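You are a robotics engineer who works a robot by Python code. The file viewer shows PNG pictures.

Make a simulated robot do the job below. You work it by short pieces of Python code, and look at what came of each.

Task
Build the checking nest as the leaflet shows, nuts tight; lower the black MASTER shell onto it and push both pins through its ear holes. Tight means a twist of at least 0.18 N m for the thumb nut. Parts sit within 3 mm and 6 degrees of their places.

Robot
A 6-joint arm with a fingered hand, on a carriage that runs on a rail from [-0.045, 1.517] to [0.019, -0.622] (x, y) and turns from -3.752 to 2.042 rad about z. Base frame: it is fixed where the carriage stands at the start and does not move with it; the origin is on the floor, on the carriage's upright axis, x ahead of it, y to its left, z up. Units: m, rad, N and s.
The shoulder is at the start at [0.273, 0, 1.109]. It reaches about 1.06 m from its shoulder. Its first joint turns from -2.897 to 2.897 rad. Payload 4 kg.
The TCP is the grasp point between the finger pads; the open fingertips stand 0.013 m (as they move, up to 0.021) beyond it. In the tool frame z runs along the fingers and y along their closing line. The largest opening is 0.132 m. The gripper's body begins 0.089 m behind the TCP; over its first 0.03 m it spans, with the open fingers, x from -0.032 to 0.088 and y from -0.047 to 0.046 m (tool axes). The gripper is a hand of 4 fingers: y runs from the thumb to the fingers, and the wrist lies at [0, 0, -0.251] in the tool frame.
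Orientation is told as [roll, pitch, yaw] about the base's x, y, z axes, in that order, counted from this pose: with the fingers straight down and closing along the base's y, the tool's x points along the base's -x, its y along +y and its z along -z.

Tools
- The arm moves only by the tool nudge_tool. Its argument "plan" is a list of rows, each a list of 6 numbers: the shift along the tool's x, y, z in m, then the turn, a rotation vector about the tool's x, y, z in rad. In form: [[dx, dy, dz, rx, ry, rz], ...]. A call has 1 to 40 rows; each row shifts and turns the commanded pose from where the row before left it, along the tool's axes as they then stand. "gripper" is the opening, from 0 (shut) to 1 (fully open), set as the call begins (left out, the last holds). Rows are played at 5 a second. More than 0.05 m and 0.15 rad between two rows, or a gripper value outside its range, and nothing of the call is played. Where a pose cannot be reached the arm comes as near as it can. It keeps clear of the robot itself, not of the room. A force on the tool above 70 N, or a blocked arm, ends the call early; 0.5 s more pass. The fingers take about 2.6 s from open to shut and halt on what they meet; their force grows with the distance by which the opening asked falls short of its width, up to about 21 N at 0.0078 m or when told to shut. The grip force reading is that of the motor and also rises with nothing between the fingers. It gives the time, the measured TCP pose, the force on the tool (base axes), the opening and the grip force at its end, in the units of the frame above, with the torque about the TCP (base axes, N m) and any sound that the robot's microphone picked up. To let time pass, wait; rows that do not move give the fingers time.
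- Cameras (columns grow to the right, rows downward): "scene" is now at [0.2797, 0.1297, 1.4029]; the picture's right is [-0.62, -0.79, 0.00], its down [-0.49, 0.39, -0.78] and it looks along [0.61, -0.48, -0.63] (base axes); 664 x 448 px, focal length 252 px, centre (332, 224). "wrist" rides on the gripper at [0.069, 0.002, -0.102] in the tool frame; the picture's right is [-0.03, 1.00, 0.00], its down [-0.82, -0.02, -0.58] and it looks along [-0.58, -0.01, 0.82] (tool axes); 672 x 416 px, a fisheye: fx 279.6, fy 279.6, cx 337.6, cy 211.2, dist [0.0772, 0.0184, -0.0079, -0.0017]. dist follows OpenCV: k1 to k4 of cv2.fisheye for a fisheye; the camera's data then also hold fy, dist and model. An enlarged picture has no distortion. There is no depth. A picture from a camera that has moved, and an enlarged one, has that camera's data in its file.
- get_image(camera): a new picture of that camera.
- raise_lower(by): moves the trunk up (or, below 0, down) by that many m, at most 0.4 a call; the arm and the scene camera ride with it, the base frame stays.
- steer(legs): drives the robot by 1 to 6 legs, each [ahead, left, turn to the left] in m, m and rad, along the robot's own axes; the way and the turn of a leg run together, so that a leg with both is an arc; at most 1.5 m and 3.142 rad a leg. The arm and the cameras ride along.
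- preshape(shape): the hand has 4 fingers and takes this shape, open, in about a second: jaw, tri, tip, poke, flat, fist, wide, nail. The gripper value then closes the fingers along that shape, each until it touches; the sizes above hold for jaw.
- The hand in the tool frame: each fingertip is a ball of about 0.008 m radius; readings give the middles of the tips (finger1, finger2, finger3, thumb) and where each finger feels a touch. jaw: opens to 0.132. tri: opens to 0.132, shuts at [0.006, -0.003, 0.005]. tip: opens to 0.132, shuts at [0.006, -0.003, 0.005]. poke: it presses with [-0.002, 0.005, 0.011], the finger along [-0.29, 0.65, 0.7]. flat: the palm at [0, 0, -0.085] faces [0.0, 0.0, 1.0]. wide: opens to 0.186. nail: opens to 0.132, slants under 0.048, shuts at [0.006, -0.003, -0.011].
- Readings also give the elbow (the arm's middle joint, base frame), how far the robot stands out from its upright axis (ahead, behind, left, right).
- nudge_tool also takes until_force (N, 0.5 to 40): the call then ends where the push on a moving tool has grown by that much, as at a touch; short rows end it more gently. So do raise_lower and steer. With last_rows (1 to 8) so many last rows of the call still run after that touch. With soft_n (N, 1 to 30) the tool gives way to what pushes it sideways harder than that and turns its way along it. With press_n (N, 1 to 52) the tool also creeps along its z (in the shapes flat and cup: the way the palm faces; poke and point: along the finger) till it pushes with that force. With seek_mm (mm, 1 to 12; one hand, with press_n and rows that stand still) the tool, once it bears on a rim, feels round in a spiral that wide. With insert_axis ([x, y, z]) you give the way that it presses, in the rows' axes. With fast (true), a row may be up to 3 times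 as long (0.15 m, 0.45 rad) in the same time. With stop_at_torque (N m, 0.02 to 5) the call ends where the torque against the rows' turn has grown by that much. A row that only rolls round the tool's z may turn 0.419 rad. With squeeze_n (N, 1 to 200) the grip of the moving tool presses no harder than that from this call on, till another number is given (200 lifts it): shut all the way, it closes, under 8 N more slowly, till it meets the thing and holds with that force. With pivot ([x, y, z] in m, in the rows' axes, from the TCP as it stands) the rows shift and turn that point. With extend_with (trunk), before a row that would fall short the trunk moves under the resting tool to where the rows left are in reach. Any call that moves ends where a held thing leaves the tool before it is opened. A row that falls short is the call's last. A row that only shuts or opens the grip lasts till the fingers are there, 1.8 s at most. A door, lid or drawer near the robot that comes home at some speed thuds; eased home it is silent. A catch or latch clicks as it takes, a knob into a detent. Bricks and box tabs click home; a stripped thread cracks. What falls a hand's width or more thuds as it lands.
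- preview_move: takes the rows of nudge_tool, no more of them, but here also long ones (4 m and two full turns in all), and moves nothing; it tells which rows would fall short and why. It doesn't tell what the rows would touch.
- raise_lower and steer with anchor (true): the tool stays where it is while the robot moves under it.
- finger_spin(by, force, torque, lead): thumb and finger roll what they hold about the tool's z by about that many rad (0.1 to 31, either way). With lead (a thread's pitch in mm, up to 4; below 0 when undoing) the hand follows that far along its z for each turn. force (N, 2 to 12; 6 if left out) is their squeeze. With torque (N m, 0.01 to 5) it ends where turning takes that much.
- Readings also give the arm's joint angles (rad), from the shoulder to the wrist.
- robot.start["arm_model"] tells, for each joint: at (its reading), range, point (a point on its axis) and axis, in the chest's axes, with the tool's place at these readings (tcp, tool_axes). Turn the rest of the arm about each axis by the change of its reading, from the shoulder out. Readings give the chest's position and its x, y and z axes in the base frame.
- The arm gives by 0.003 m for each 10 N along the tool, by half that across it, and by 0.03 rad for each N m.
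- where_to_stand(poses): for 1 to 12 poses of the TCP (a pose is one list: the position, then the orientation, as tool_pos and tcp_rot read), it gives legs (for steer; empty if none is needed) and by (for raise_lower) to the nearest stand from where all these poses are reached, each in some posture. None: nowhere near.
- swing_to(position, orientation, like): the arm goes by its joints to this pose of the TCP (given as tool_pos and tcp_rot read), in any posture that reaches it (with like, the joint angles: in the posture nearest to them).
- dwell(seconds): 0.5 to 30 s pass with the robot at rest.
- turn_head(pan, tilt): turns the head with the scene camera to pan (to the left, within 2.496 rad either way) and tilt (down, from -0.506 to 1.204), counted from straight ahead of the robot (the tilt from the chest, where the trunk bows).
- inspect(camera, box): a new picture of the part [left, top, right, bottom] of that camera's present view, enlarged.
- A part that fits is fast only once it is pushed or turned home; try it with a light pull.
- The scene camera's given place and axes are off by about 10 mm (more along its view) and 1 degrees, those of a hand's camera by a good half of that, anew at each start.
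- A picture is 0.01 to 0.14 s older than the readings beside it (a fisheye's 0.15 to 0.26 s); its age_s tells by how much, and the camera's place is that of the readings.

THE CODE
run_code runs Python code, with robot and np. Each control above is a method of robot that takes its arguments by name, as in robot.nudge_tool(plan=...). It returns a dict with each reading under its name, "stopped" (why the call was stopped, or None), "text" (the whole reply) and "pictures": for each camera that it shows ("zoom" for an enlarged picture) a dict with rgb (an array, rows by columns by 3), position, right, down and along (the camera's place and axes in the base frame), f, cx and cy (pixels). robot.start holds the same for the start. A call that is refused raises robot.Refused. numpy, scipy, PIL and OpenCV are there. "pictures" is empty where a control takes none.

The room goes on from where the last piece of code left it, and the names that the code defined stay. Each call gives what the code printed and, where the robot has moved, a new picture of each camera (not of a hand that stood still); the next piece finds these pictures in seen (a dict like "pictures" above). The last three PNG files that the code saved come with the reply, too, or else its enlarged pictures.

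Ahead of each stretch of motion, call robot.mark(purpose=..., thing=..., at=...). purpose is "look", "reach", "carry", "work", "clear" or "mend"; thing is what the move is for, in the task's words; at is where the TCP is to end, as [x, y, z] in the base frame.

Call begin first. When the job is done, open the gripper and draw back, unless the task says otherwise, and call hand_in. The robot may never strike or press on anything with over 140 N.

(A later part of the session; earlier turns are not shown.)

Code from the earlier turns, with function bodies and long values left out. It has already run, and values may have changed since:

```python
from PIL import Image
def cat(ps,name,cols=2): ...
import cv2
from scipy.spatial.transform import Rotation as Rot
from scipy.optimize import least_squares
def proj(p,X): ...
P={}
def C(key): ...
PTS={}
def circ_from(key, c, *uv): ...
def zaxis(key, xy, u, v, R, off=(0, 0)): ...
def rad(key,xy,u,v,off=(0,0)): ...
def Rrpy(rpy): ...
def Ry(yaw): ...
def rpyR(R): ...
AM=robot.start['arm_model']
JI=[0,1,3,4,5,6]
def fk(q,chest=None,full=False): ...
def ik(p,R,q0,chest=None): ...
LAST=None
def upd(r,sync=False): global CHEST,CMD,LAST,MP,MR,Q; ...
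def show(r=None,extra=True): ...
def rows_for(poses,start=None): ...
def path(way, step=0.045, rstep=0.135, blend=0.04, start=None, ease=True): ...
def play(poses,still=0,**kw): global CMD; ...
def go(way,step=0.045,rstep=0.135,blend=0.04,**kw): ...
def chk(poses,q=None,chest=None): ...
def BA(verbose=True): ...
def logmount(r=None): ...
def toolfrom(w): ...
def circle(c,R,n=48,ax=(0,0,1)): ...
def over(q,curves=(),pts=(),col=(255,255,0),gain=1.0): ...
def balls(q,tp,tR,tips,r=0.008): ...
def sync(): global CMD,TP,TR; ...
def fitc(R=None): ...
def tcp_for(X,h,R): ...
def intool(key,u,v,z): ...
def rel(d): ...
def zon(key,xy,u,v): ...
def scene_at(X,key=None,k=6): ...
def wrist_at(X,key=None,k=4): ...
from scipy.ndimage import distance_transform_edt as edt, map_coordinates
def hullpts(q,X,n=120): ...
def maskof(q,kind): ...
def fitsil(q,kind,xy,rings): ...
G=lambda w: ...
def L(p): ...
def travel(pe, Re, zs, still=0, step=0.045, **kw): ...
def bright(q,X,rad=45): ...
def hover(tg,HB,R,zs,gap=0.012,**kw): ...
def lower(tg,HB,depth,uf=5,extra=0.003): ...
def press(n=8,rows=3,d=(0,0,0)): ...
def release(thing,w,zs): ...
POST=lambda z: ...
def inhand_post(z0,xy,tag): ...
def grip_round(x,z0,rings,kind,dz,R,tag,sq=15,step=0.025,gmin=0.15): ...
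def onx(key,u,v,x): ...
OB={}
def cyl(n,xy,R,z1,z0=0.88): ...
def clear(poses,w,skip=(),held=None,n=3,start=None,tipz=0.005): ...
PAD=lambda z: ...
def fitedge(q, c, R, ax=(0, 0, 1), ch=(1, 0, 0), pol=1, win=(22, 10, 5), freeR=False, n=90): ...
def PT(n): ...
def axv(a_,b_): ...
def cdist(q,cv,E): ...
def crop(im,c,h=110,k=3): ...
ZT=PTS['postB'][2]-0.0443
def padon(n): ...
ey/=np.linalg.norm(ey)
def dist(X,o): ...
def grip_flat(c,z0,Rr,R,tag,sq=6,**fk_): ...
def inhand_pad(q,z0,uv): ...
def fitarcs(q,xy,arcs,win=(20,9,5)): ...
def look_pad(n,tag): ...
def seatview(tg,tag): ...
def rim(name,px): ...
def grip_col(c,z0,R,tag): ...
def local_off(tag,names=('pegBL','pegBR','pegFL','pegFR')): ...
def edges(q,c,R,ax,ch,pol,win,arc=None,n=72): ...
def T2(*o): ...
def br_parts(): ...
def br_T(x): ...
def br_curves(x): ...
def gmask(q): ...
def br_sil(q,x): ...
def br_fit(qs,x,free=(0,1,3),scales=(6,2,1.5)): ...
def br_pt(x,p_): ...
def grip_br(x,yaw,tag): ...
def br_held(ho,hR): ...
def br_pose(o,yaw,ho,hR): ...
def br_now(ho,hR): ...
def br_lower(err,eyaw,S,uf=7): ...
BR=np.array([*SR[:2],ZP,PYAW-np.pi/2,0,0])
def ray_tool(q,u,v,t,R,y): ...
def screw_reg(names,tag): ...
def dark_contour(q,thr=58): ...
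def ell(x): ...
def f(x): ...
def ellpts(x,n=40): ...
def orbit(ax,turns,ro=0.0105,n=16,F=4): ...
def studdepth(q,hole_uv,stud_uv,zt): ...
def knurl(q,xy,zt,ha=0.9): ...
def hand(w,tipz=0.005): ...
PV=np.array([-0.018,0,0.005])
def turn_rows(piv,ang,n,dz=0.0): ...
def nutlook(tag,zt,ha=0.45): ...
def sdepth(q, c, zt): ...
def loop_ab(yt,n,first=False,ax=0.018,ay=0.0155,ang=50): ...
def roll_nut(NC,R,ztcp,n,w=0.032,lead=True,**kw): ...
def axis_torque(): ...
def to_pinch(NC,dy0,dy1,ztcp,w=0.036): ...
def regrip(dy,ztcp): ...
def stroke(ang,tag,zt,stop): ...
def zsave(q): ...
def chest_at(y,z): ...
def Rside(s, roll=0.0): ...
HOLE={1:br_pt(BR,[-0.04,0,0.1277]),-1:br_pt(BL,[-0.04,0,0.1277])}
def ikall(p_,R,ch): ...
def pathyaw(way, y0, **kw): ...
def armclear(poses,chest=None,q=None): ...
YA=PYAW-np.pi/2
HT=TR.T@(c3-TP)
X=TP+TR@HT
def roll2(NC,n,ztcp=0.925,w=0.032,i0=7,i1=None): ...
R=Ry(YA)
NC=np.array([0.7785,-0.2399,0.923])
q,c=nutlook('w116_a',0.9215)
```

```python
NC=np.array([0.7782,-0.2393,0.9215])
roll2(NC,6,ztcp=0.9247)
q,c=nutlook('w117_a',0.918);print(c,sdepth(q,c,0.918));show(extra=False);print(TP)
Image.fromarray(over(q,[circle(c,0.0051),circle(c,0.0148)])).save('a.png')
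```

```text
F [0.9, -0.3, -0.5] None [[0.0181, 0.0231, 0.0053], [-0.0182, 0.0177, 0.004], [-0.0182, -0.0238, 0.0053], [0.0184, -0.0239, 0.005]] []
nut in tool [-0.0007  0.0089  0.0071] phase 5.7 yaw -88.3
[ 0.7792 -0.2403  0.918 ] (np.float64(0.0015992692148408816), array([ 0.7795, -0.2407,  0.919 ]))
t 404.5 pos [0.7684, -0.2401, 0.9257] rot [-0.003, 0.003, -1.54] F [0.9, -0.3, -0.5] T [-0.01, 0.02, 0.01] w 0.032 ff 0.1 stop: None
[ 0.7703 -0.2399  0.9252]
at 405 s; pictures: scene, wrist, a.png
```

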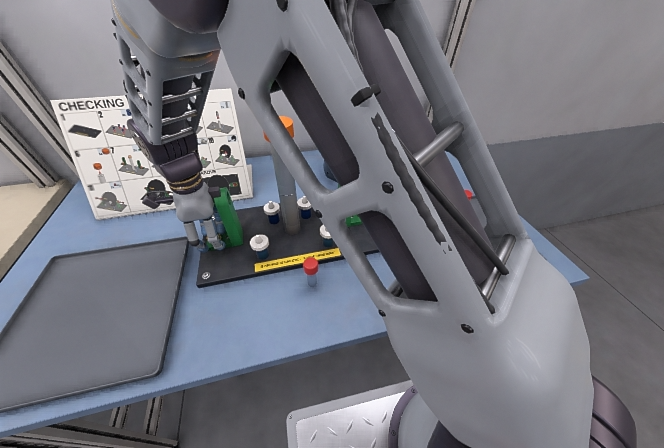

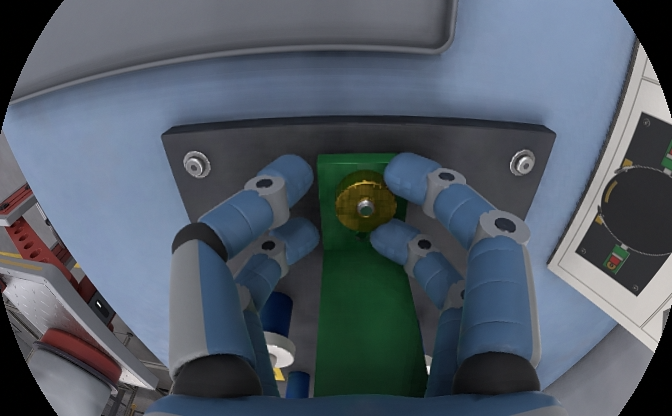

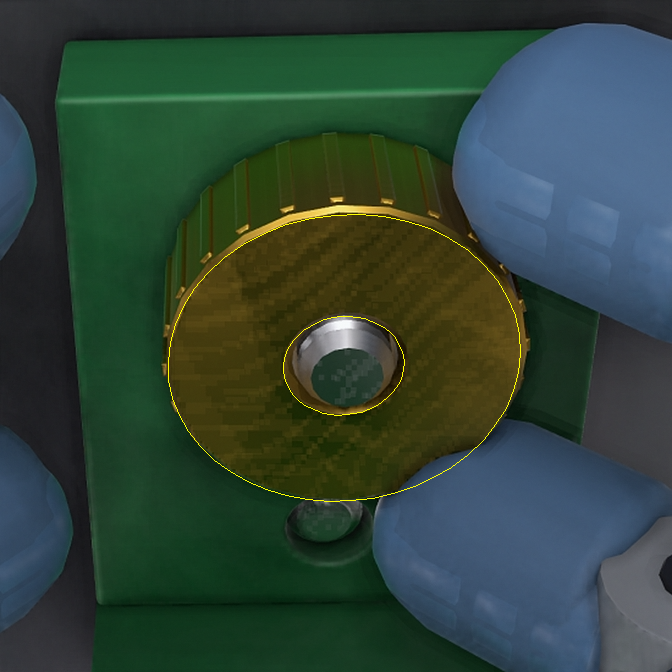

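```python
NC=np.array([0.7790,-0.2401,0.918])
roll2(NC,1,ztcp=0.9247)
q,c=nutlook('w118_a',0.9178);print(c,sdepth(q,c,0.9178));NC=np.array([c[0],c[1],0.918])
to_pinch(NC,0,0.42,0.925);show(extra=False)
q,c=nutlook('w118_b',0.9178);print(c)
Image.fromarray(over(q,[circle(c,0.0051),circle(c,0.0148)])).save('a.png')
```

```text
F [0.2, 0.0, 1.2] None [[0.0181, 0.0231, 0.0053], [-0.0181, 0.0191, 0.0058], [-0.0182, -0.0238, 0.0053], [0.0184, -0.0239, 0.005]] []
nut in tool [0.0013 0.007  0.0059] phase 8.4 yaw -88.4
[ 0.7792 -0.2394  0.9178] (np.float64(-0.0028720260702010947), array([ 0.7792, -0.2395,  0.9148]))
t 409.8 pos [0.7703, -0.2231, 0.9254] rot [-0.001, -0.003, -1.122] F [0.5, -0.5, 0.2] T [-0.03, -0.01, 0.01] w 0.0368 ff 0.2 stop: None
nut in tool [-0.019   0.001   0.0079] phase 9.8 yaw -64.3
[ 0.779  -0.2388  0.9178]
at 410 s; pictures: scene, wrist, a.png
```

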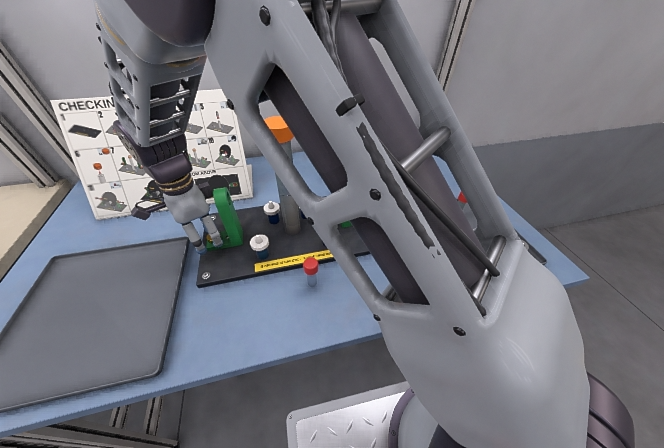

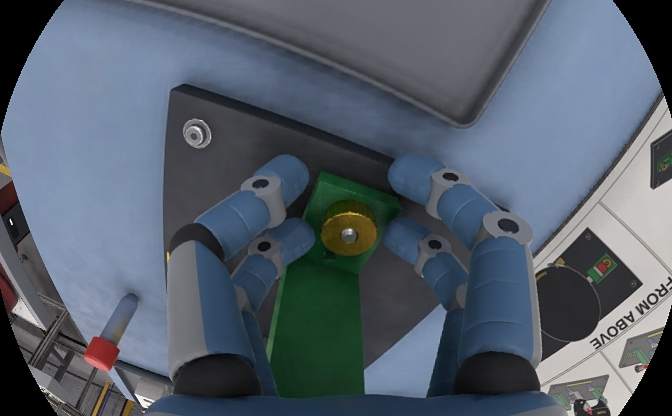

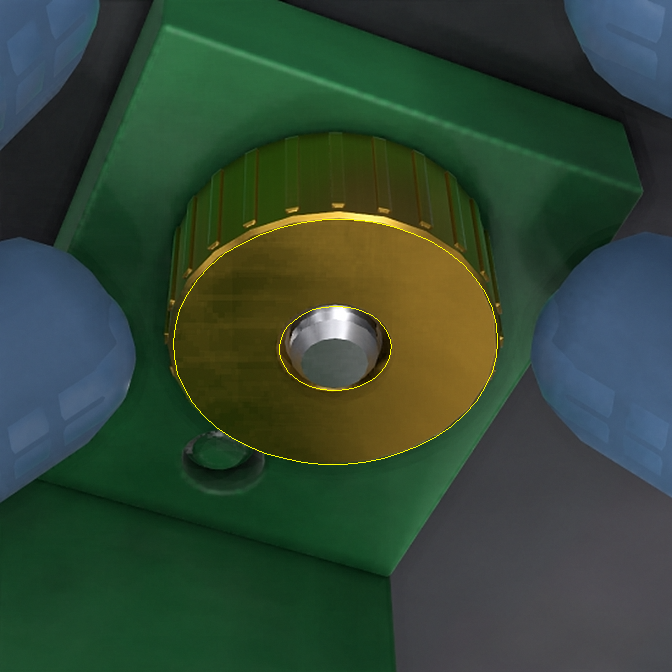

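```python
NC=np.array([0.7790,-0.2390,0.918])
play([(np.array([*(NC-TR@PV)[:2],0.9236]),TR.copy())],still=4,gripper=0);sync();print(LAST['contact_force'],LAST['finger_force'],LAST.get('touch'),TP)
q,c=nutlook('w119_a',0.9178)
q,c=stroke(-0.84,'w119_b',0.9178,0.27);show(extra=False)
Image.fromarray(over(q,[circle(c,0.0051),circle(c,0.0148)])).save('a.png')
```

```text
[-0.2, -1.5, -0.4] 1.5 None [ 0.7699 -0.223   0.9237]
nut in tool [-0.0179  0.0005  0.0059] phase 9.2 yaw -64.4
T [0.0, 0.02, 0.18] F [-1.5, -3.3, -0.4] axis torque 0.184 stopped in row 16: the torque grew by the amount asked; the commanded pose is now the measured one []
nut in tool [-0.0149 -0.0003  0.0059] phase 12.1 yaw -106.6
t 417.0 pos [0.7824, -0.2275, 0.9242] rot [-0.007, -0.011, -1.861] F [-1.5, -3.3, -0.4] T [0.0, 0.02, 0.18] w 0.0076 ff 21.2 stop: stopped in row 16: the torque grew by the amount asked; the commanded pose is now the measured one
at 417 s; pictures: scene, wrist, a.png
```

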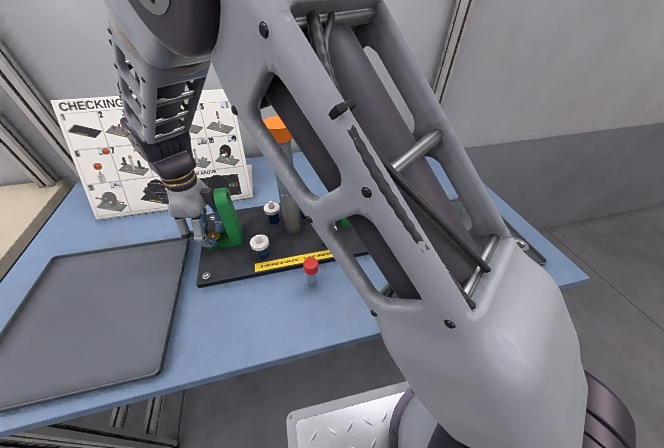

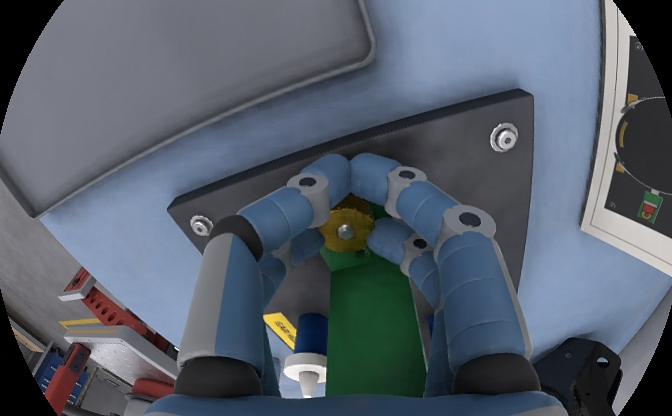

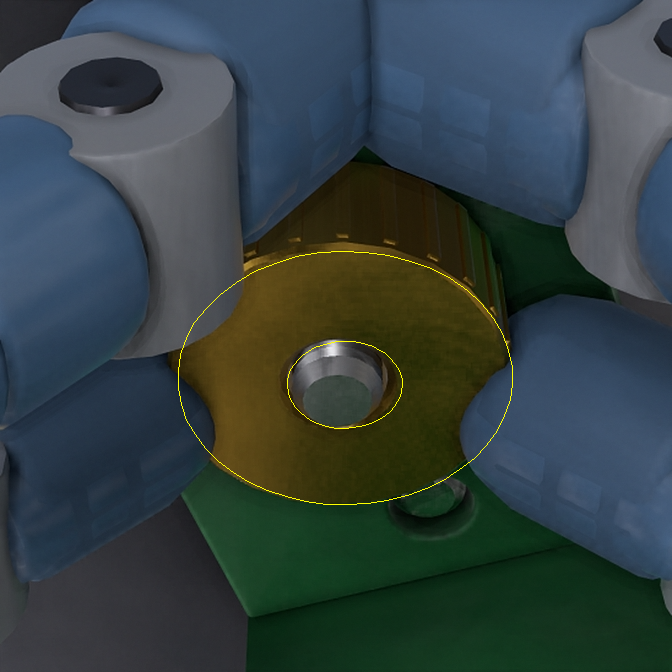

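```python
NC=np.array([0.7790,-0.2392,0.918])
regrip(0.30,0.9236)
print(LAST['finger_force'],LAST['torque'])
if LAST['finger_force']<15: play([],still=2);sync();print(LAST['finger_force'],LAST['torque'],LAST['contact_force'])
q,c=nutlook('w120_a',0.9178)
q,c=stroke(-0.70,'w120_b',0.9178,0.34);show(extra=False)
Image.fromarray(over(q,[circle(c,0.0051),circle(c,0.0148)])).save('a.png')
```

```text
regrip F [0.3, -0.2, -2.2] 21.1 [None, [-0.018, 0.0107, 0.0048], [-0.0185, -0.0182, 0.0047], None] [ 0.7751 -0.2205  0.922 ]
21.1 [0.04, 0.01, -0.08]
nut in tool [-0.0178 -0.0024  0.0043] phase 9.5 yaw -70.9
T [-0.05, -0.06, 0.29] F [0.6, 0.0, -0.7] axis torque 0.279 stopped in row 7: the torque grew by the amount asked; the commanded pose is now the measured one []
nut in tool [-0.0184 -0.0026  0.0045] phase 8.4 yaw -86.4
t 426.9 pos [0.7784, -0.2209, 0.9238] rot [0.0, -0.005, -1.507] F [0.6, 0.0, -0.7] T [-0.05, -0.06, 0.29] w 0.0052 ff 20.8 stop: stopped in row 7: the torque grew by the amount asked; the commanded pose is now the measured one
at 427 s; pictures: scene, wrist, a.png
```

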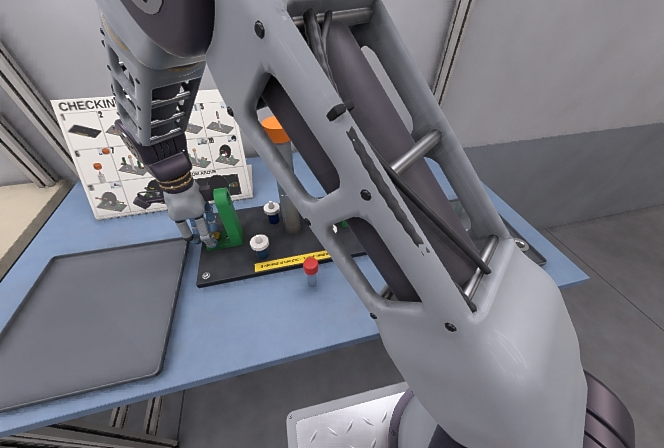

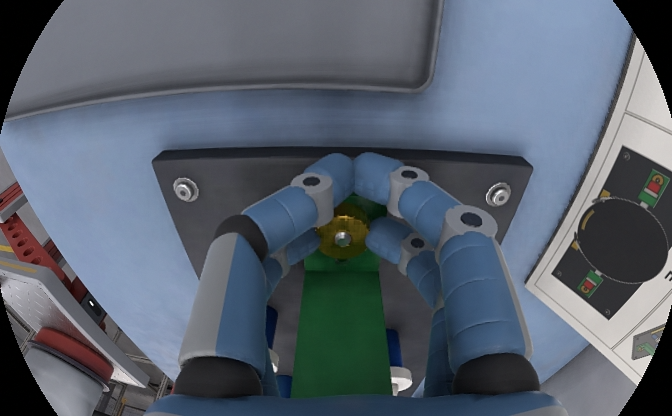

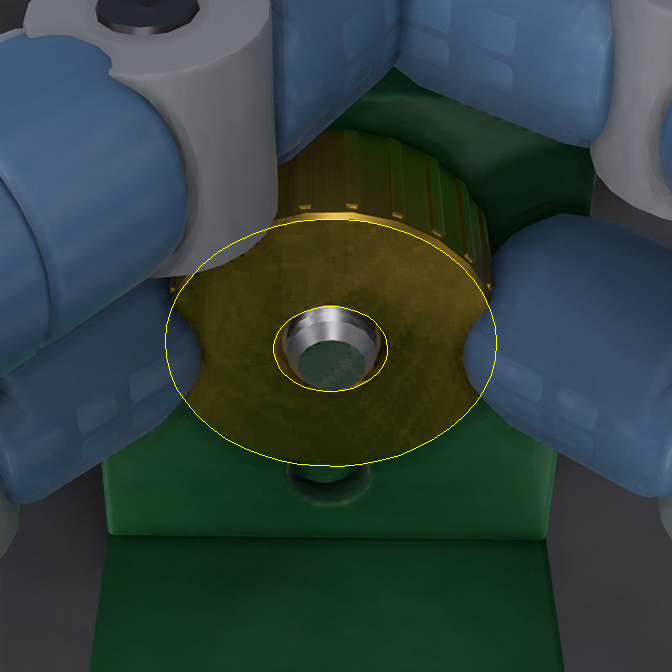

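```python
OB['nutL']=('c',np.array([0.7790,-0.2392]),0.015,0.88,0.9215)
pos,Rt,pts=fk(Q,None,True);print(np.array(pts));Wc=TP+TR@[0,0,-0.251];print(Wc)
print(AM)
s=scene_at(Wc+[0,0,0.05],'s121_a',k=2.6)
a6=np.cross(pts[5]-pts[4],TR[:,2]);a6/=np.linalg.norm(a6);print(a6)
d=Wc-s['position'];d/=np.linalg.norm(d)
cv=[circle(Wc,r,ax=d) for r in(0.04,0.05,0.06,0.07)]+[np.array([Wc-0.07*a6,Wc+0.07*a6]),np.array([pts[4],pts[5],TP])]
cat([over(s,gain=1.5),over(s,cv,gain=1.5)],'a.png')
```

```text
[[ 0.2994 -0.5948  0.9273]
 [ 0.2994 -0.5948  1.0898]
 [ 0.3631 -0.5451  1.1881]
 [ 0.536  -0.41    1.3919]
 [ 0.6281 -0.338   1.3428]
 [ 0.7796 -0.2196  1.1743]
 [ 0.7796 -0.2199  1.1043]]
[ 0.7802 -0.2189  1.1732]
{'at': [1.88478, -0.1508, 0.0, 1.86331, -0.00017, 1.42908, 2.82761], 'range': [[-2.86234, 2.86234], [-1.46608, 2.05949], [0.0, 0.0], [0.03491, 2.56563], [-2.86234, 2.86234], [-2.00713, 2.00713], [-3.00197, 3.00197]], 'point': [[0.0, 0.0, -0.1625], [0.0, 0.0, 0.0], [0.0059, 0.0182, 0.1258], [0.0074, 0.0229, 0.4252], [-0.0311, -0.0957, 0.4479], [-0.1093, -0.3365, 0.4117], [-0.1093, -0.3365, 0.3417]], 'axis': [[0.0, 0.0, -1.0], [0.9511, -0.3089, 0.0], [0.0, 0.0, 0.0], [0.9511, -0.3089, 0.0], [-0.3058, -0.9415, -0.1413], [0.9511, -0.3089, -0.0002], [-0.0002, 0.0001, -1.0]], 'slides': [False, False, False, False, False, False, False], 'tcp': [-0.1093, -0.3365, 0.1604], 'tool_axes': [[-1.0, 0.0, 0.0002], [0.0, 1.0, 0.0001], [-0.0002, 0.0001, -1.0]]}
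[-0.6184  0.7859 -0.0039]
at 427 s; pictures: a.png
```

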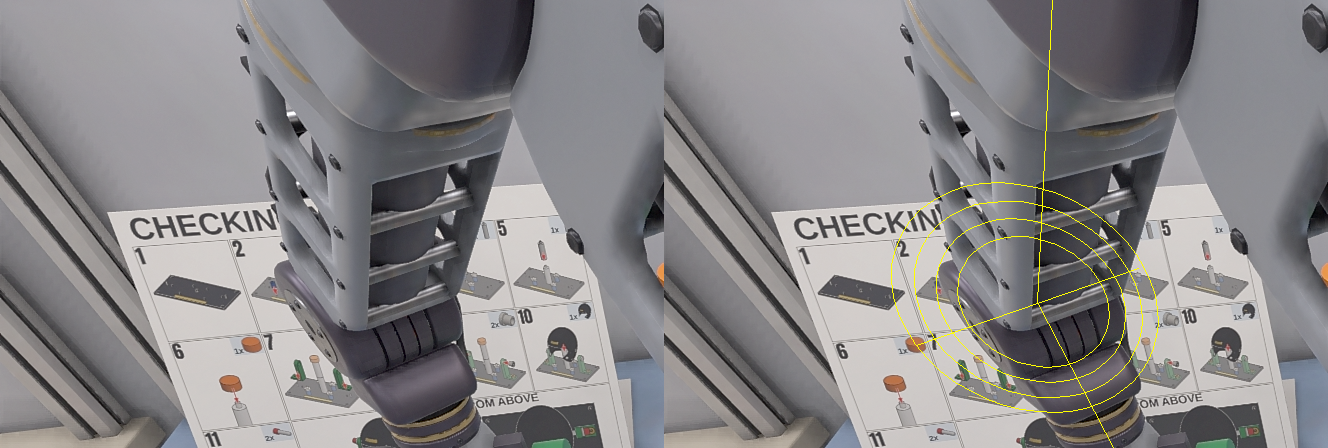

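```python
def armpts(q,chest=None):
    pos,Rt,pts=fk(q,chest,True);W=pts[5];f=(pts[5]-pts[4]);Lf=np.linalg.norm(f);f/=Lf;z=Rt[:,2];a=np.cross(f,z);a/=np.linalg.norm(a);b=np.cross(a,f);c=np.cross(a,z);cv=[]
    for s_ in(-1,-0.5,0,0.5,1): cv.append(circle(W+a*0.042*s_,0.046,24,ax=a))
    for s_ in(-1,1): cv+=[circle(W+a*0.042*s_,r,16,ax=a) for r in(0.015,0.03)]
    sq=lambda h,k:[(h*u,k*v) for u,v in[(1,1),(1,.5),(1,0),(1,-.5),(1,-1),(.5,-1),(0,-1),(-.5,-1),(-1,-1),(-1,-.5),(-1,0),(-1,.5),(-1,1),(-.5,1),(0,1),(.5,1),(1,1)]]
    for t in(0.04,0.055,0.07): cv.append(np.array([W+z*t+a*u+c*v for u,v in sq(0.034,0.036)]))
    for t in(0.08,0.09,0.1): cv.append(circle(W+z*t,0.036,24,ax=z))
    for t in np.arange(0.05,0.25,0.02): cv.append(np.array([W-f*t+a*u+b*v for u,v in sq(0.04,0.042)]))
    return cv
cv=armpts(Q)
Image.fromarray(over(s,cv,gain=1.5)).resize((1328,896)).save('a.png')
def armclear2(poses,chest=None,q=None,n=3):
    q=Q if q is None else q;out={}
    for p_,R_ in poses:
        q,e=ik(p_,R_,q,chest);X=np.vstack(armpts(q,chest))
        for k,o in OB.items(): out[k]=min(out.get(k,9),float(dist(X,o).min()))
        out['table']=min(out.get('table',9),float(X[:,2].min()-ZT))
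    return [(k,round(v,3)) for k,v in sorted(out.items(),key=lambda t:t[1])[:n]]
for y in(-0.62,-0.596,-0.55,-0.5,-0.45):
  for z in(1.09,1.19,1.28):
    ch=chest_at(y,z);ps=[(HOLE[1]-ey*t,Rside(1)) for t in(0.06,0.04,0.02,0.005)]
    sol=ikall(*ps[0],ch);sol2=ikall(*ps[-1],ch)
    for s_ in sol:
        if s_[4]>0:
            q0=np.zeros(7);q0[JI]=s_;print(y,z,s_,[s2 for s2 in sol2 if s2[4]>0][:1],armclear2(ps,ch,q0))
```

```text
-0.62 1.09 [0.5, 0.87, 1.78, 1.1, 1.81, -1.13] [[0.41, 0.83, 1.86, 1.17, 1.75, -1.16]] [('pin2', 0.009), ('shell', 0.049), ('trayR', 0.083)]
-0.62 1.19 [0.46, 1.12, 1.53, 1.13, 1.79, -1.14] [[0.37, 1.09, 1.62, 1.2, 1.73, -1.18]] [('pin2', 0.008), ('shell', 0.049), ('trayR', 0.083)]
-0.62 1.28 [0.41, 1.42, 1.1, 1.21, 1.82, -1.0] [[0.33, 1.38, 1.21, 1.26, 1.76, -1.05]] [('pin2', 0.013), ('shell', 0.047), ('trayR', 0.077)]
-0.596 1.09 [0.53, 0.88, 1.73, 1.07, 1.84, -1.11] [[0.45, 0.85, 1.83, 1.14, 1.78, -1.15]] [('pin2', 0.01), ('shell', 0.049), ('trayR', 0.082)]
-0.596 1.19 [0.49, 1.14, 1.49, 1.11, 1.82, -1.12] [[0.41, 1.11, 1.59, 1.17, 1.76, -1.16]] [('pin2', 0.009), ('shell', 0.049), ('trayR', 0.082)]
-0.596 1.28 [0.44, 1.44, 1.05, 1.19, 1.85, -0.97] [[0.37, 1.39, 1.17, 1.23, 1.78, -1.03]] [('pin2', 0.013), ('shell', 0.047), ('trayR', 0.076)]
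-0.55 1.09 [0.6, 0.92, 1.64, 1.03, 1.9, -1.08] [[0.52, 0.88, 1.75, 1.08, 1.83, -1.12]] [('pin2', 0.011), ('shell', 0.048), ('trayR', 0.081)]
-0.55 1.19 [0.55, 1.18, 1.39, 1.07, 1.88, -1.07] [[0.48, 1.13, 1.51, 1.12, 1.81, -1.12]] [('pin2', 0.011), ('shell', 0.048), ('trayR', 0.08)]
-0.55 1.28 [0.5, 1.49, 0.91, 1.16, 1.92, -0.9] [[0.43, 1.43, 1.07, 1.19, 1.84, -0.98]] [('pin2', 0.015), ('shell', 0.047), ('trayR', 0.075)]
-0.5 1.09 [0.66, 0.97, 1.52, 0.99, 1.97, -1.04] [[0.59, 0.92, 1.65, 1.03, 1.89, -1.08]] [('pin2', 0.012), ('shell', 0.048), ('trayR', 0.079)]
-0.5 1.19 [0.62, 1.23, 1.26, 1.03, 1.95, -1.02] [[0.55, 1.17, 1.4, 1.07, 1.87, -1.08]] [('pin2', 0.012), ('shell', 0.048), ('trayR', 0.078)]
-0.5 1.28 [0.56, 1.58, 0.7, 1.16, 2.01, -0.8] [[0.49, 1.49, 0.93, 1.17, 1.91, -0.91]] [('pin2', 0.017), ('shell', 0.047), ('trayR', 0.073)]
at 427 s; pictures: a.png
```

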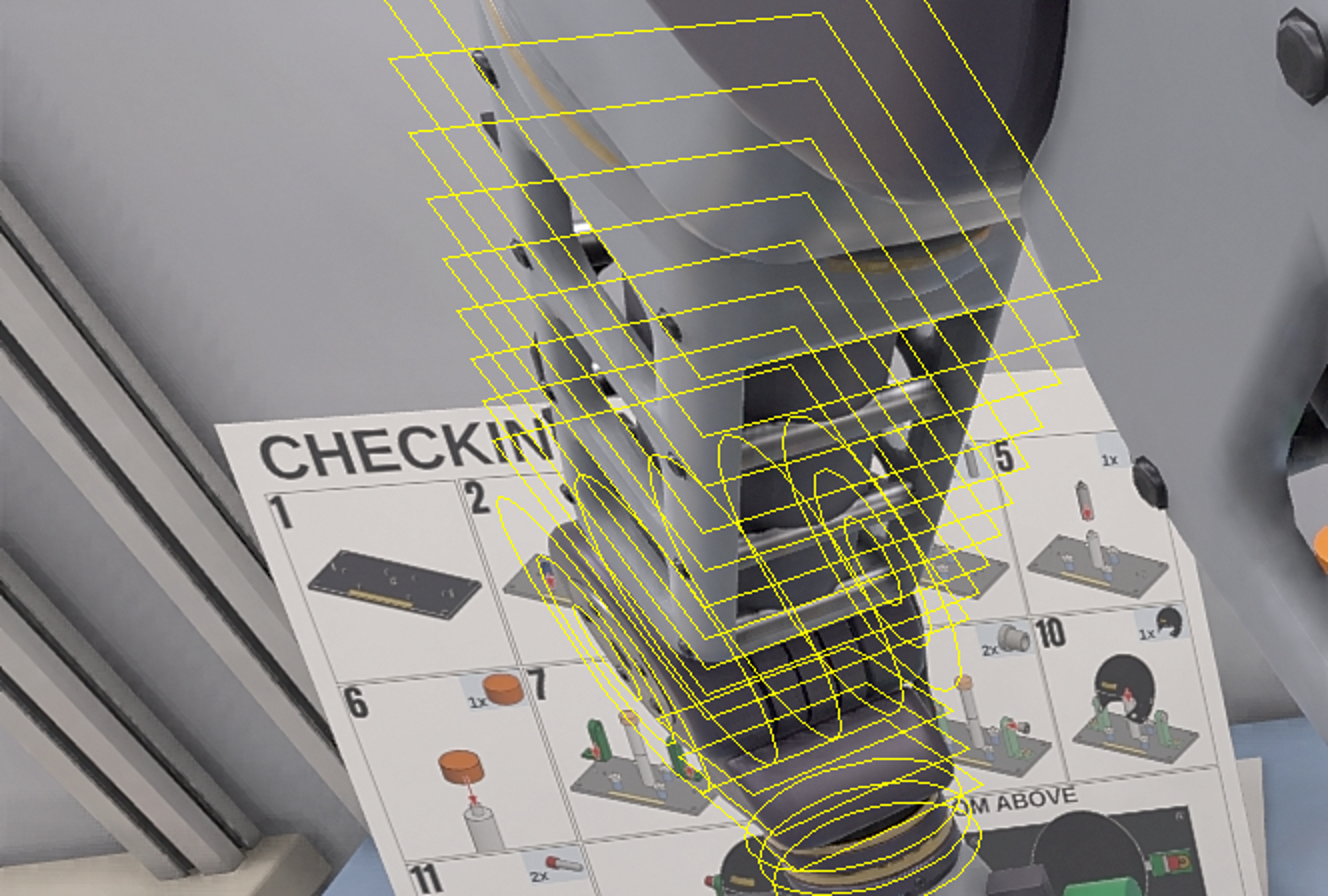

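```python
print([k for k in P if k.startswith(('s99','w67','w66','w68'))])
print(PTS['bush1'],PTS['bush2'])
print('tray rim',OB['trayR'][1].data[:,2].max())
def bushcv(c,b=(0,0,-1),Lb=0.031,tf=0.008):
    c=np.array(c,float);b=np.array(b,float)
    return [circle(c,0.02,ax=b),circle(c,0.0103,ax=b),circle(c+b*tf,0.02,ax=b),circle(c+b*Lb,0.015,ax=b)]
B1=np.array([0.689,-0.684,0.911]);B2=np.array([0.602,-0.954,0.916])
cat([over(C('w67_b'),gain=1.3),over(C('w67_d'),gain=1.3),over(C('s99_b'),bushcv(B1),gain=1.3),over(C('s99_d'),gain=1.3)],'a.png')
TILT=Rot.from_rotvec([0,-np.radians(4),0]).as_matrix()
Rg=Ry(YA)@TILT
print(clear([(B1+[0,0,0.04],Rg),(B1+[0,0,0.001],Rg)],0.046,skip=('bush1',),n=4))
print(clear([(HOLE[1]-ey*t,Rside(1)@TILT) for t in(0.08,0.03)],0.027,n=4))
```

```text
['w67_a', 'w67_b', 'w67_c', 'w67_d', 'w68_a', 'w68b_a', 's99_a', 's99_b', 's99_c', 's99_d']
[ 0.6896 -0.6844  0.9109] [ 0.603  -0.9532  0.9164]
tray rim 0.8904844404267225
[('plate', 0.006), ('trayR', 0.009), ('block', 0.02), ('brR_foot', 0.034)]
[('pin2', 0.009), ('brR', 0.015), ('shell', 0.022), ('nutR', 0.074)]
at 427 s; pictures: a.png
```

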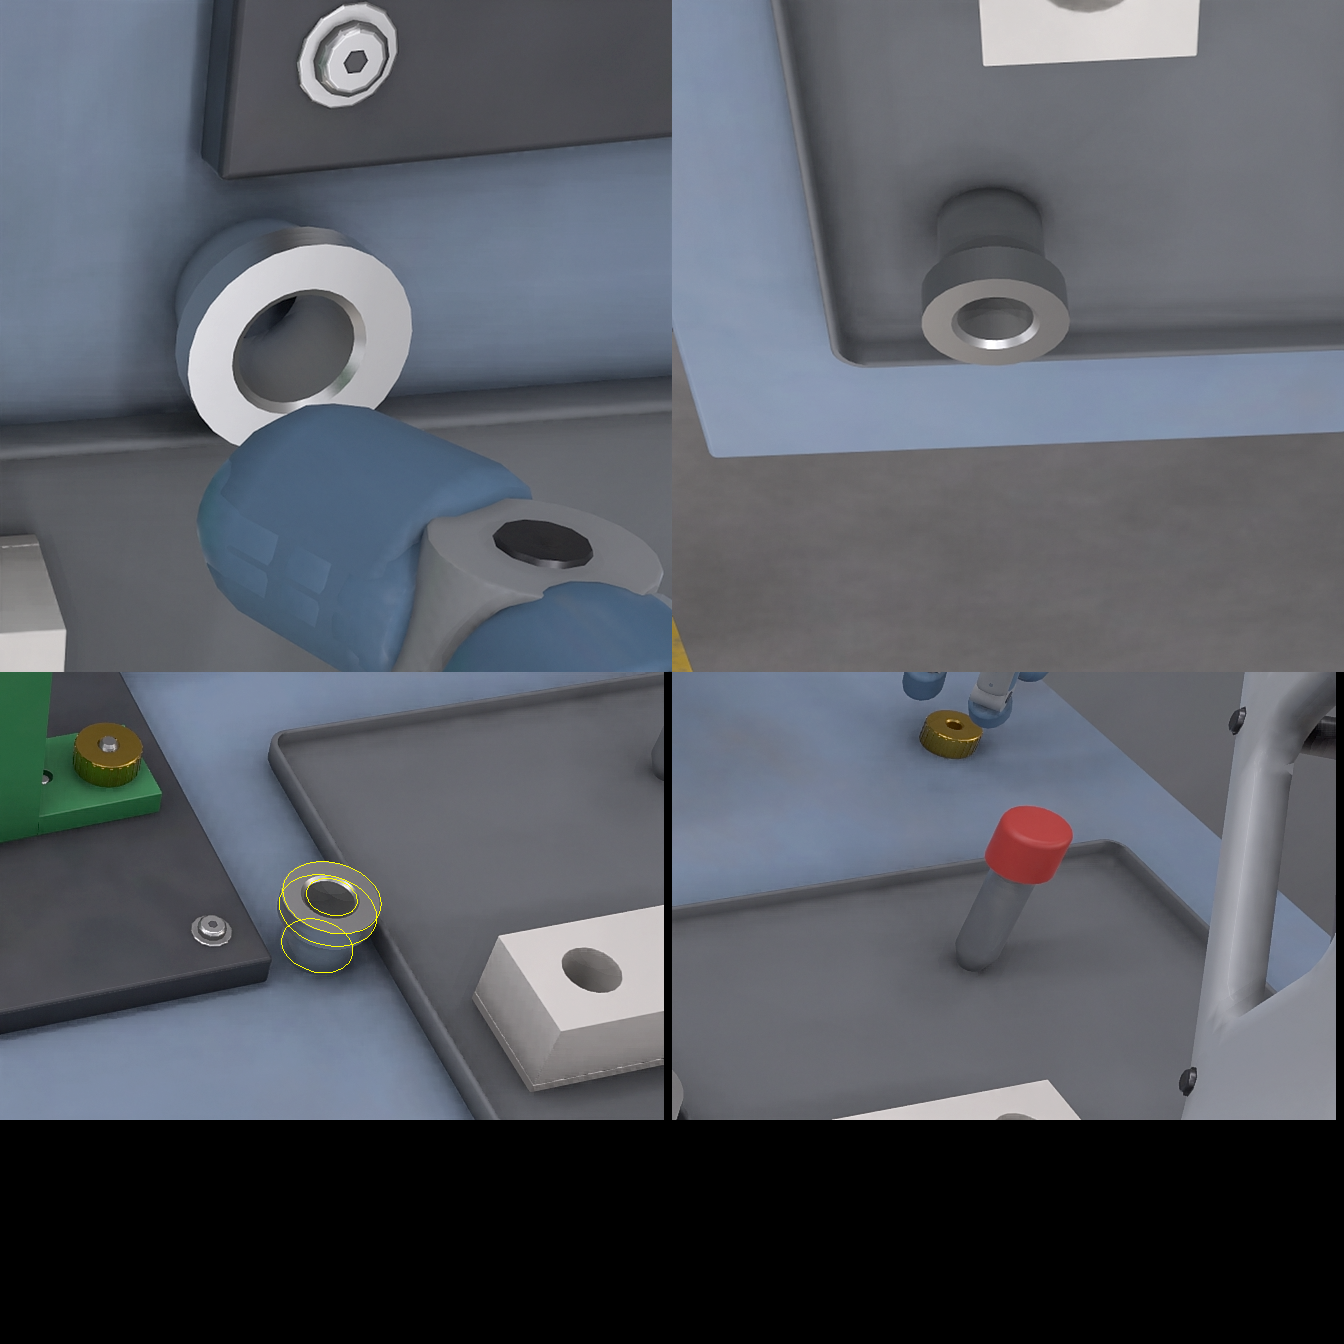

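```python
sync();B1=np.array([0.6893,-0.6843,0.911])
way=[([TP[0]-0.005,TP[1]+0.005,0.985],Ry(YA)),([0.675,-0.25,1.02],Ry(YA)),([0.675,-0.60,1.02],Rg),([B1[0],B1[1],0.985],Rg),(B1+[0,0,0.035],Rg)]
ps=path(way);print(clear(ps,0.046,skip=('nutL','studL'),n=5),armclear2(ps));chk(ps)
if clear(ps,0.046,skip=('nutL','studL','brL','plate'),n=1)[0][1]>0.01:
    robot.mark(purpose='clear',thing='thumb nut 2',at=L(way[0][0]))
    play([],still=2,gripper=G(0.046));sync();ps=path(way)
    k=3;play(ps[:k]);robot.mark(purpose='reach',thing='bush 1',at=L(B1+[0,0,0.001]));play(ps[k:]);sync();show(extra=False)
    q=wrist_at(B1,'w123_a',k=5);c,Rr,g=fitedge(q,B1,0.02,ch=(1,1,1),pol=0,win=(25,10,5));c2,R2,g2=fitedge(q,c,0.0115,ch=(1,1,1),pol=0,win=(8,4),freeR=True);print(c,g,c2,R2,g2)
    Image.fromarray(over(q,bushcv(c))).save('a.png')
```

```text
[('brL', 0.004), ('bush1', 0.022), ('column', 0.023), ('brR', 0.024), ('brL_foot', 0.026)] [('column_cap', 0.044), ('column', 0.053), ('brL', 0.057)]
n 15 worst 0.0 qmin [-0.7219  0.1018  1.5865 -0.125   0.5783 -0.1194] qmax [0.1829 0.6571 2.2771 0.0001 0.9489 0.694 ]
t 432.1 pos [0.6888, -0.6855, 0.9463] rot [0.004, -0.067, -1.536] F [0.3, 0.1, 0.3] T [0.01, 0.0, -0.03] w 0.0456 ff 0.1 stop: None
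[ 0.689  -0.6843  0.911 ] 1.0 [ 0.689  -0.6843  0.911 ] 0.012064018043966748 0.9333333333333333
at 432 s; pictures: scene, wrist, a.png
```

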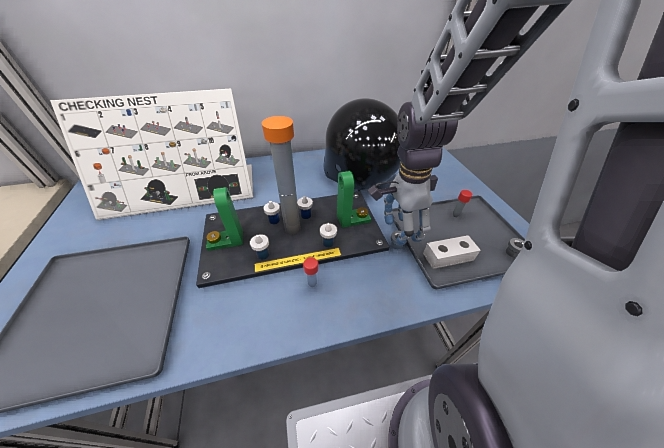

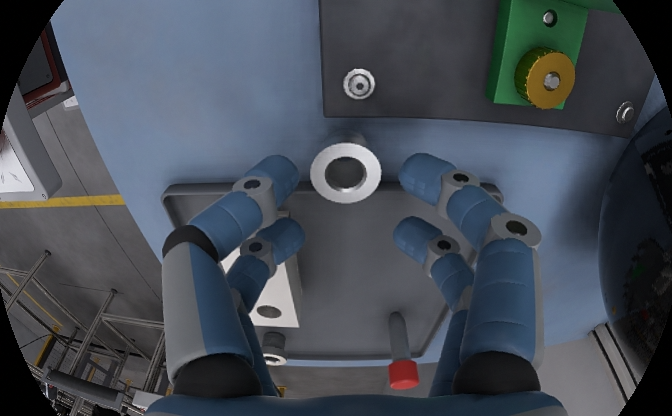

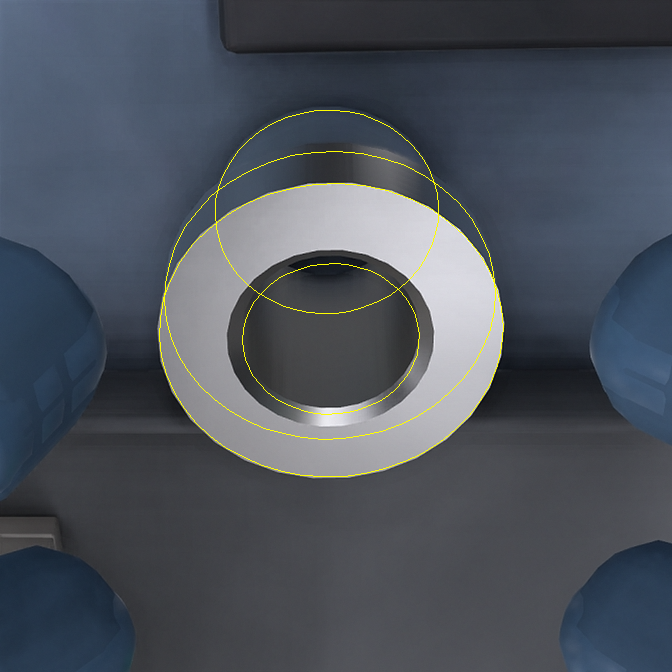

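```python
B1=c.copy()
def bushfit(q,c0,ax=(0,0,1)):
    c,Rr,g=fitedge(q,c0,0.01206,ax=ax,ch=(1,1,1),pol=0,win=(20,8,4));return c,g
go([(B1+[0,0,-0.0043]-Rg@[0,0,0.005],Rg)],step=0.02);sync()
q=wrist_at(B1,'w124_a',k=5);c,Rr,g=fitedge(q,B1,0.02,ch=(1,1,1),pol=0,win=(25,10,5));h=TR.T@(c-TP);print('flange top in tool',h,g,LAST['contact_force'])
if g>0.5 and np.hypot(h[0],h[1])<0.003:
    play([],still=2,gripper=0,squeeze_n=9);sync();show();print(fitc())
q2=wrist_at(B1,'w124_b',k=5);c2,g2=bushfit(q2,c);print(c2,g2,TR.T@(c2-TP))
cat([over(q,bushcv(c,tf=0.01,Lb=0.032)),over(q2,bushcv(c2,tf=0.01,Lb=0.032))],'a.png')
```

```text
flange top in tool [ 0.0001 -0.      0.0019] 0.9222222222222223 [0.0, -0.1, 0.0]
t 434.8 pos [0.6883, -0.6836, 0.9138] rot [0.004, -0.075, -1.547] F [-0.8, -0.2, -0.5] T [0.01, -0.02, -0.01] w 0.0194 ff 6.6 stop: None
    mean force: [-0.07, 0.04, 0.07]
    fingertips: [[0.0183, 0.0175, 0.0042], [-0.0176, 0.0171, 0.0051], [-0.0177, -0.0164, 0.005], [0.0193, -0.0156, 0.0058]]
    touch: [[0.0138, 0.0146, 0.0052], [-0.0147, 0.0129, 0.0048], [-0.0141, -0.0132, 0.0049], [0.014, -0.012, 0.0056]]
    joint angles: [0.178, 0.34, 0.0, 2.306, -0.157, 0.483, -0.065]
    joints allow a turn about the tool's z of: [2.967, -2.967]
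(array([0.0005, 0.0003]), np.float64(0.016692058945502193), np.float64(0.005025), array([ 0., -0.,  0., -0.]))
[ 0.6897 -0.6849  0.911 ] 0.9444444444444444 [-0.0009  0.0015  0.0018]
at 435 s; pictures: scene, wrist, a.png
```

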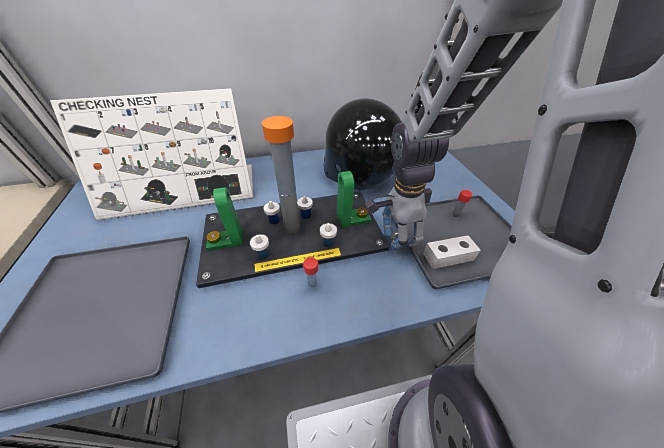

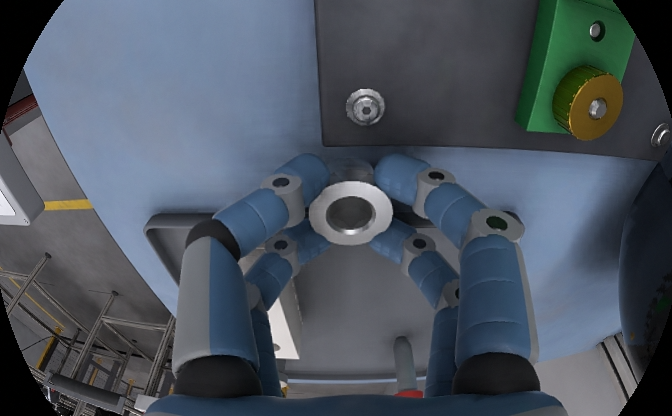

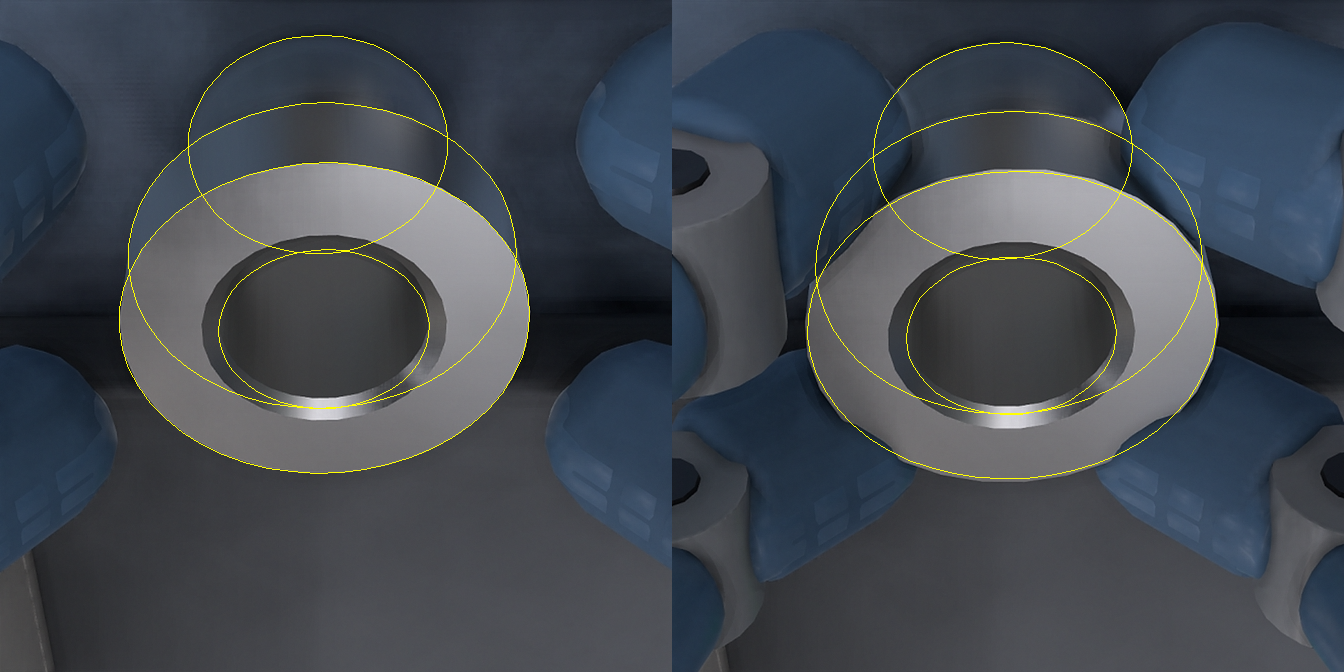

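```python
def perp(b):
    a=np.cross(b,[0.3,0.5,0.81]);a/=np.linalg.norm(a);return a,np.cross(b,a)
def fit5(q,c,b,rings,win=(14,7,4),free=(0,1,2,3,4),n=90):
    # rings: (offset along b, R, channel mix, polarity, arc or None); fits the centre and the axis
    c=np.array(c,float);b=np.array(b,float);free=list(free)
    for wn in win:
        a1,a2=perp(b);D=[]
        for off,Rr,ch,pol,arc in rings:
            im=cv2.GaussianBlur(q['rgb'].astype(np.float32)@np.array(ch,np.float32),(0,0),1.2);t=np.linspace(0,2*np.pi,n,endpoint=False);U=np.outer(np.cos(t),a1)+np.outer(np.sin(t),a2)
            uv=proj(q,c+b*off+Rr*U);nr=np.roll(uv,-1,0)-np.roll(uv,1,0);nr=np.stack([nr[:,1],-nr[:,0]],1);nr/=np.linalg.norm(nr,axis=1)[:,None]
            if ((uv-uv.mean(0))*nr).sum()<0: nr=-nr
            tt=np.arange(-wn,wn+.1,.5);S=uv[:,None]+nr[:,None]*tt[None,:,None];g=-np.gradient(map_coordinates(im,[S[...,1]-.5,S[...,0]-.5],order=1,mode='nearest'),axis=1);g=g*pol if pol else abs(g)
            E=S[np.arange(n),g.argmax(1)];ok=(g.max(1)>0.8)&(uv[:,0]>3)&(uv[:,1]>3)&(uv[:,0]<q['rgb'].shape[1]-3)&(uv[:,1]<q['rgb'].shape[0]-3)
            if arc is not None:
                d=q['position']-c;d=d-b*(d@b);d/=np.linalg.norm(d);an=np.degrees(np.arccos(np.clip(U@d,-1,1)));ok&=(an>=arc[0])&(an<=arc[1])
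            D.append((off*b+Rr*U[ok],E[ok],nr[ok]))
        def T(y):
            x=np.zeros(5);x[free]=y;return c+a1*x[0]+a2*x[1]+b*x[2],Rot.from_rotvec(a1*x[3]+a2*x[4]).as_matrix()
        def f(y):
            c_,R_=T(y);return np.concatenate([((proj(q,c_+X@R_.T)-E)*nr).sum(1) for X,E,nr in D])
        s=least_squares(f,np.zeros(len(free)),loss='cauchy',f_scale=1.2,x_scale=np.array([.001,.001,.001,.02,.02])[free],jac='3-point');c,R_=T(s.x);b=R_@b
    return c,b,float(np.mean(abs(s.fun)<1.5))
BRG=[(0,0.02,(1,1,1),0,None),(0,0.01206,(1,1,1),0,None)]
for k_ in('w123_a','w124_a','w124_b'):
    cc,bb,gg=fit5(C(k_),c2,[0,0,-1],BRG);print(k_,cc,np.degrees(bb[:2]),gg)
HC=TR.T@(c2-TP);HA=TR.T@np.array([0,0,-1.]);print(HC,HA)
def Ralign(R,h,b):
    v=R@h;ax=np.cross(v,b);s_=np.linalg.norm(ax);return R if s_<1e-9 else Rot.from_rotvec(ax/s_*np.arctan2(s_,v@b)).as_matrix()@R
Ri=Ralign(Rside(1),HA,ey);hov=HOLE[1]-ey*(0.03+0.032)-Ri@HC
Rm=Rot.from_matrix(TR.T@Ri).as_rotvec();Rat=lambda t,R0_=TR.copy(),Rm=Rm:R0_@Rot.from_rotvec(Rm*t).as_matrix()
way=[(TP+[0,0,0.045],TR.copy()),([0.735,-0.675,1.04],Rat(0.45)),(hov+[-0.003,-0.005,0.015],Rat(0.92)),(hov,Ri)]
ps=path(way);held=np.array([[*(HC+HA*t),r] for t,r in((0.005,0.02),(0.022,0.016))])
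print(clear(ps[1:],0.02,skip=('bush1',),held=held,n=5),armclear2(ps));chk(ps)
if clear(ps[1:],0.02,skip=('bush1',),held=held,n=1)[0][1]>0.004:
    robot.mark(purpose='carry',thing='bush 1',at=L(HOLE[1]-ey*0.012));play(ps);sync();show()
    q=wrist_at(TP+TR@(HC+HA*0.02),'w125_a',k=3.5);cc,bb,gg=fit5(q,TP+TR@HC,TR@HA,BRG);print('in hand',TR.T@(cc-TP),TR.T@bb,gg,'axis',bb-ey)
    Image.fromarray(over(q,bushcv(cc,bb,0.032,0.01)+br_curves(BR),gain=1.3)).save('a.png')
```

```text
w123_a [ 0.6889 -0.684   0.9115] [ 0.0459 -0.1476] 1.0
w124_a [ 0.6881 -0.6844  0.9105] [ 0.0777 -0.1086] 0.9944444444444445
w124_b [ 0.6896 -0.6843  0.9118] [-0.371  -0.4873] 0.9111111111111111
[-0.0009  0.0015  0.0018] [ 0.076  -0.0026  0.9971]
[('pin2', 0.011), ('brR', 0.024), ('shell', 0.026), ('plate', 0.041), ('trayR', 0.044)] [('pin2', 0.019), ('shell', 0.075), ('brR', 0.093)]
n 14 worst 0.0 qmin [ 0.1791  0.2459  1.7343 -0.1424  0.5455 -1.0939] qmax [ 0.5472  0.8474  2.2904  1.0392  1.7928 -0.0823]
t 438.1 pos [0.7898, -0.642, 1.0254] rot [-0.098, 1.497, -1.643] F [-0.2, -0.7, -0.5] T [-0.04, -0.01, 0.01] w 0.0196 ff 8.6 stop: None
    fingertips: [[0.0184, 0.0168, 0.0041], [-0.0177, 0.0157, 0.005], [-0.0179, -0.015, 0.0039], [0.0189, -0.0153, 0.0037]]
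    touch: [[0.0137, 0.0143, 0.0047], [-0.014, 0.0136, 0.004], [-0.0143, -0.0121, 0.0043], [0.014, -0.0118, 0.005]]
    joint angles: [0.539, 0.848, 0.0, 1.733, 1.042, 1.796, -1.086]
    joints allow a turn about the tool's z of: [4.014, -1.92]
in hand [-0.0004  0.0013  0.001 ] [ 0.0513 -0.0123  0.9986] 0.7176470588235294 axis [-0.0079 -0.0005 -0.0229]
at 438 s; pictures: scene, wrist, a.png
```

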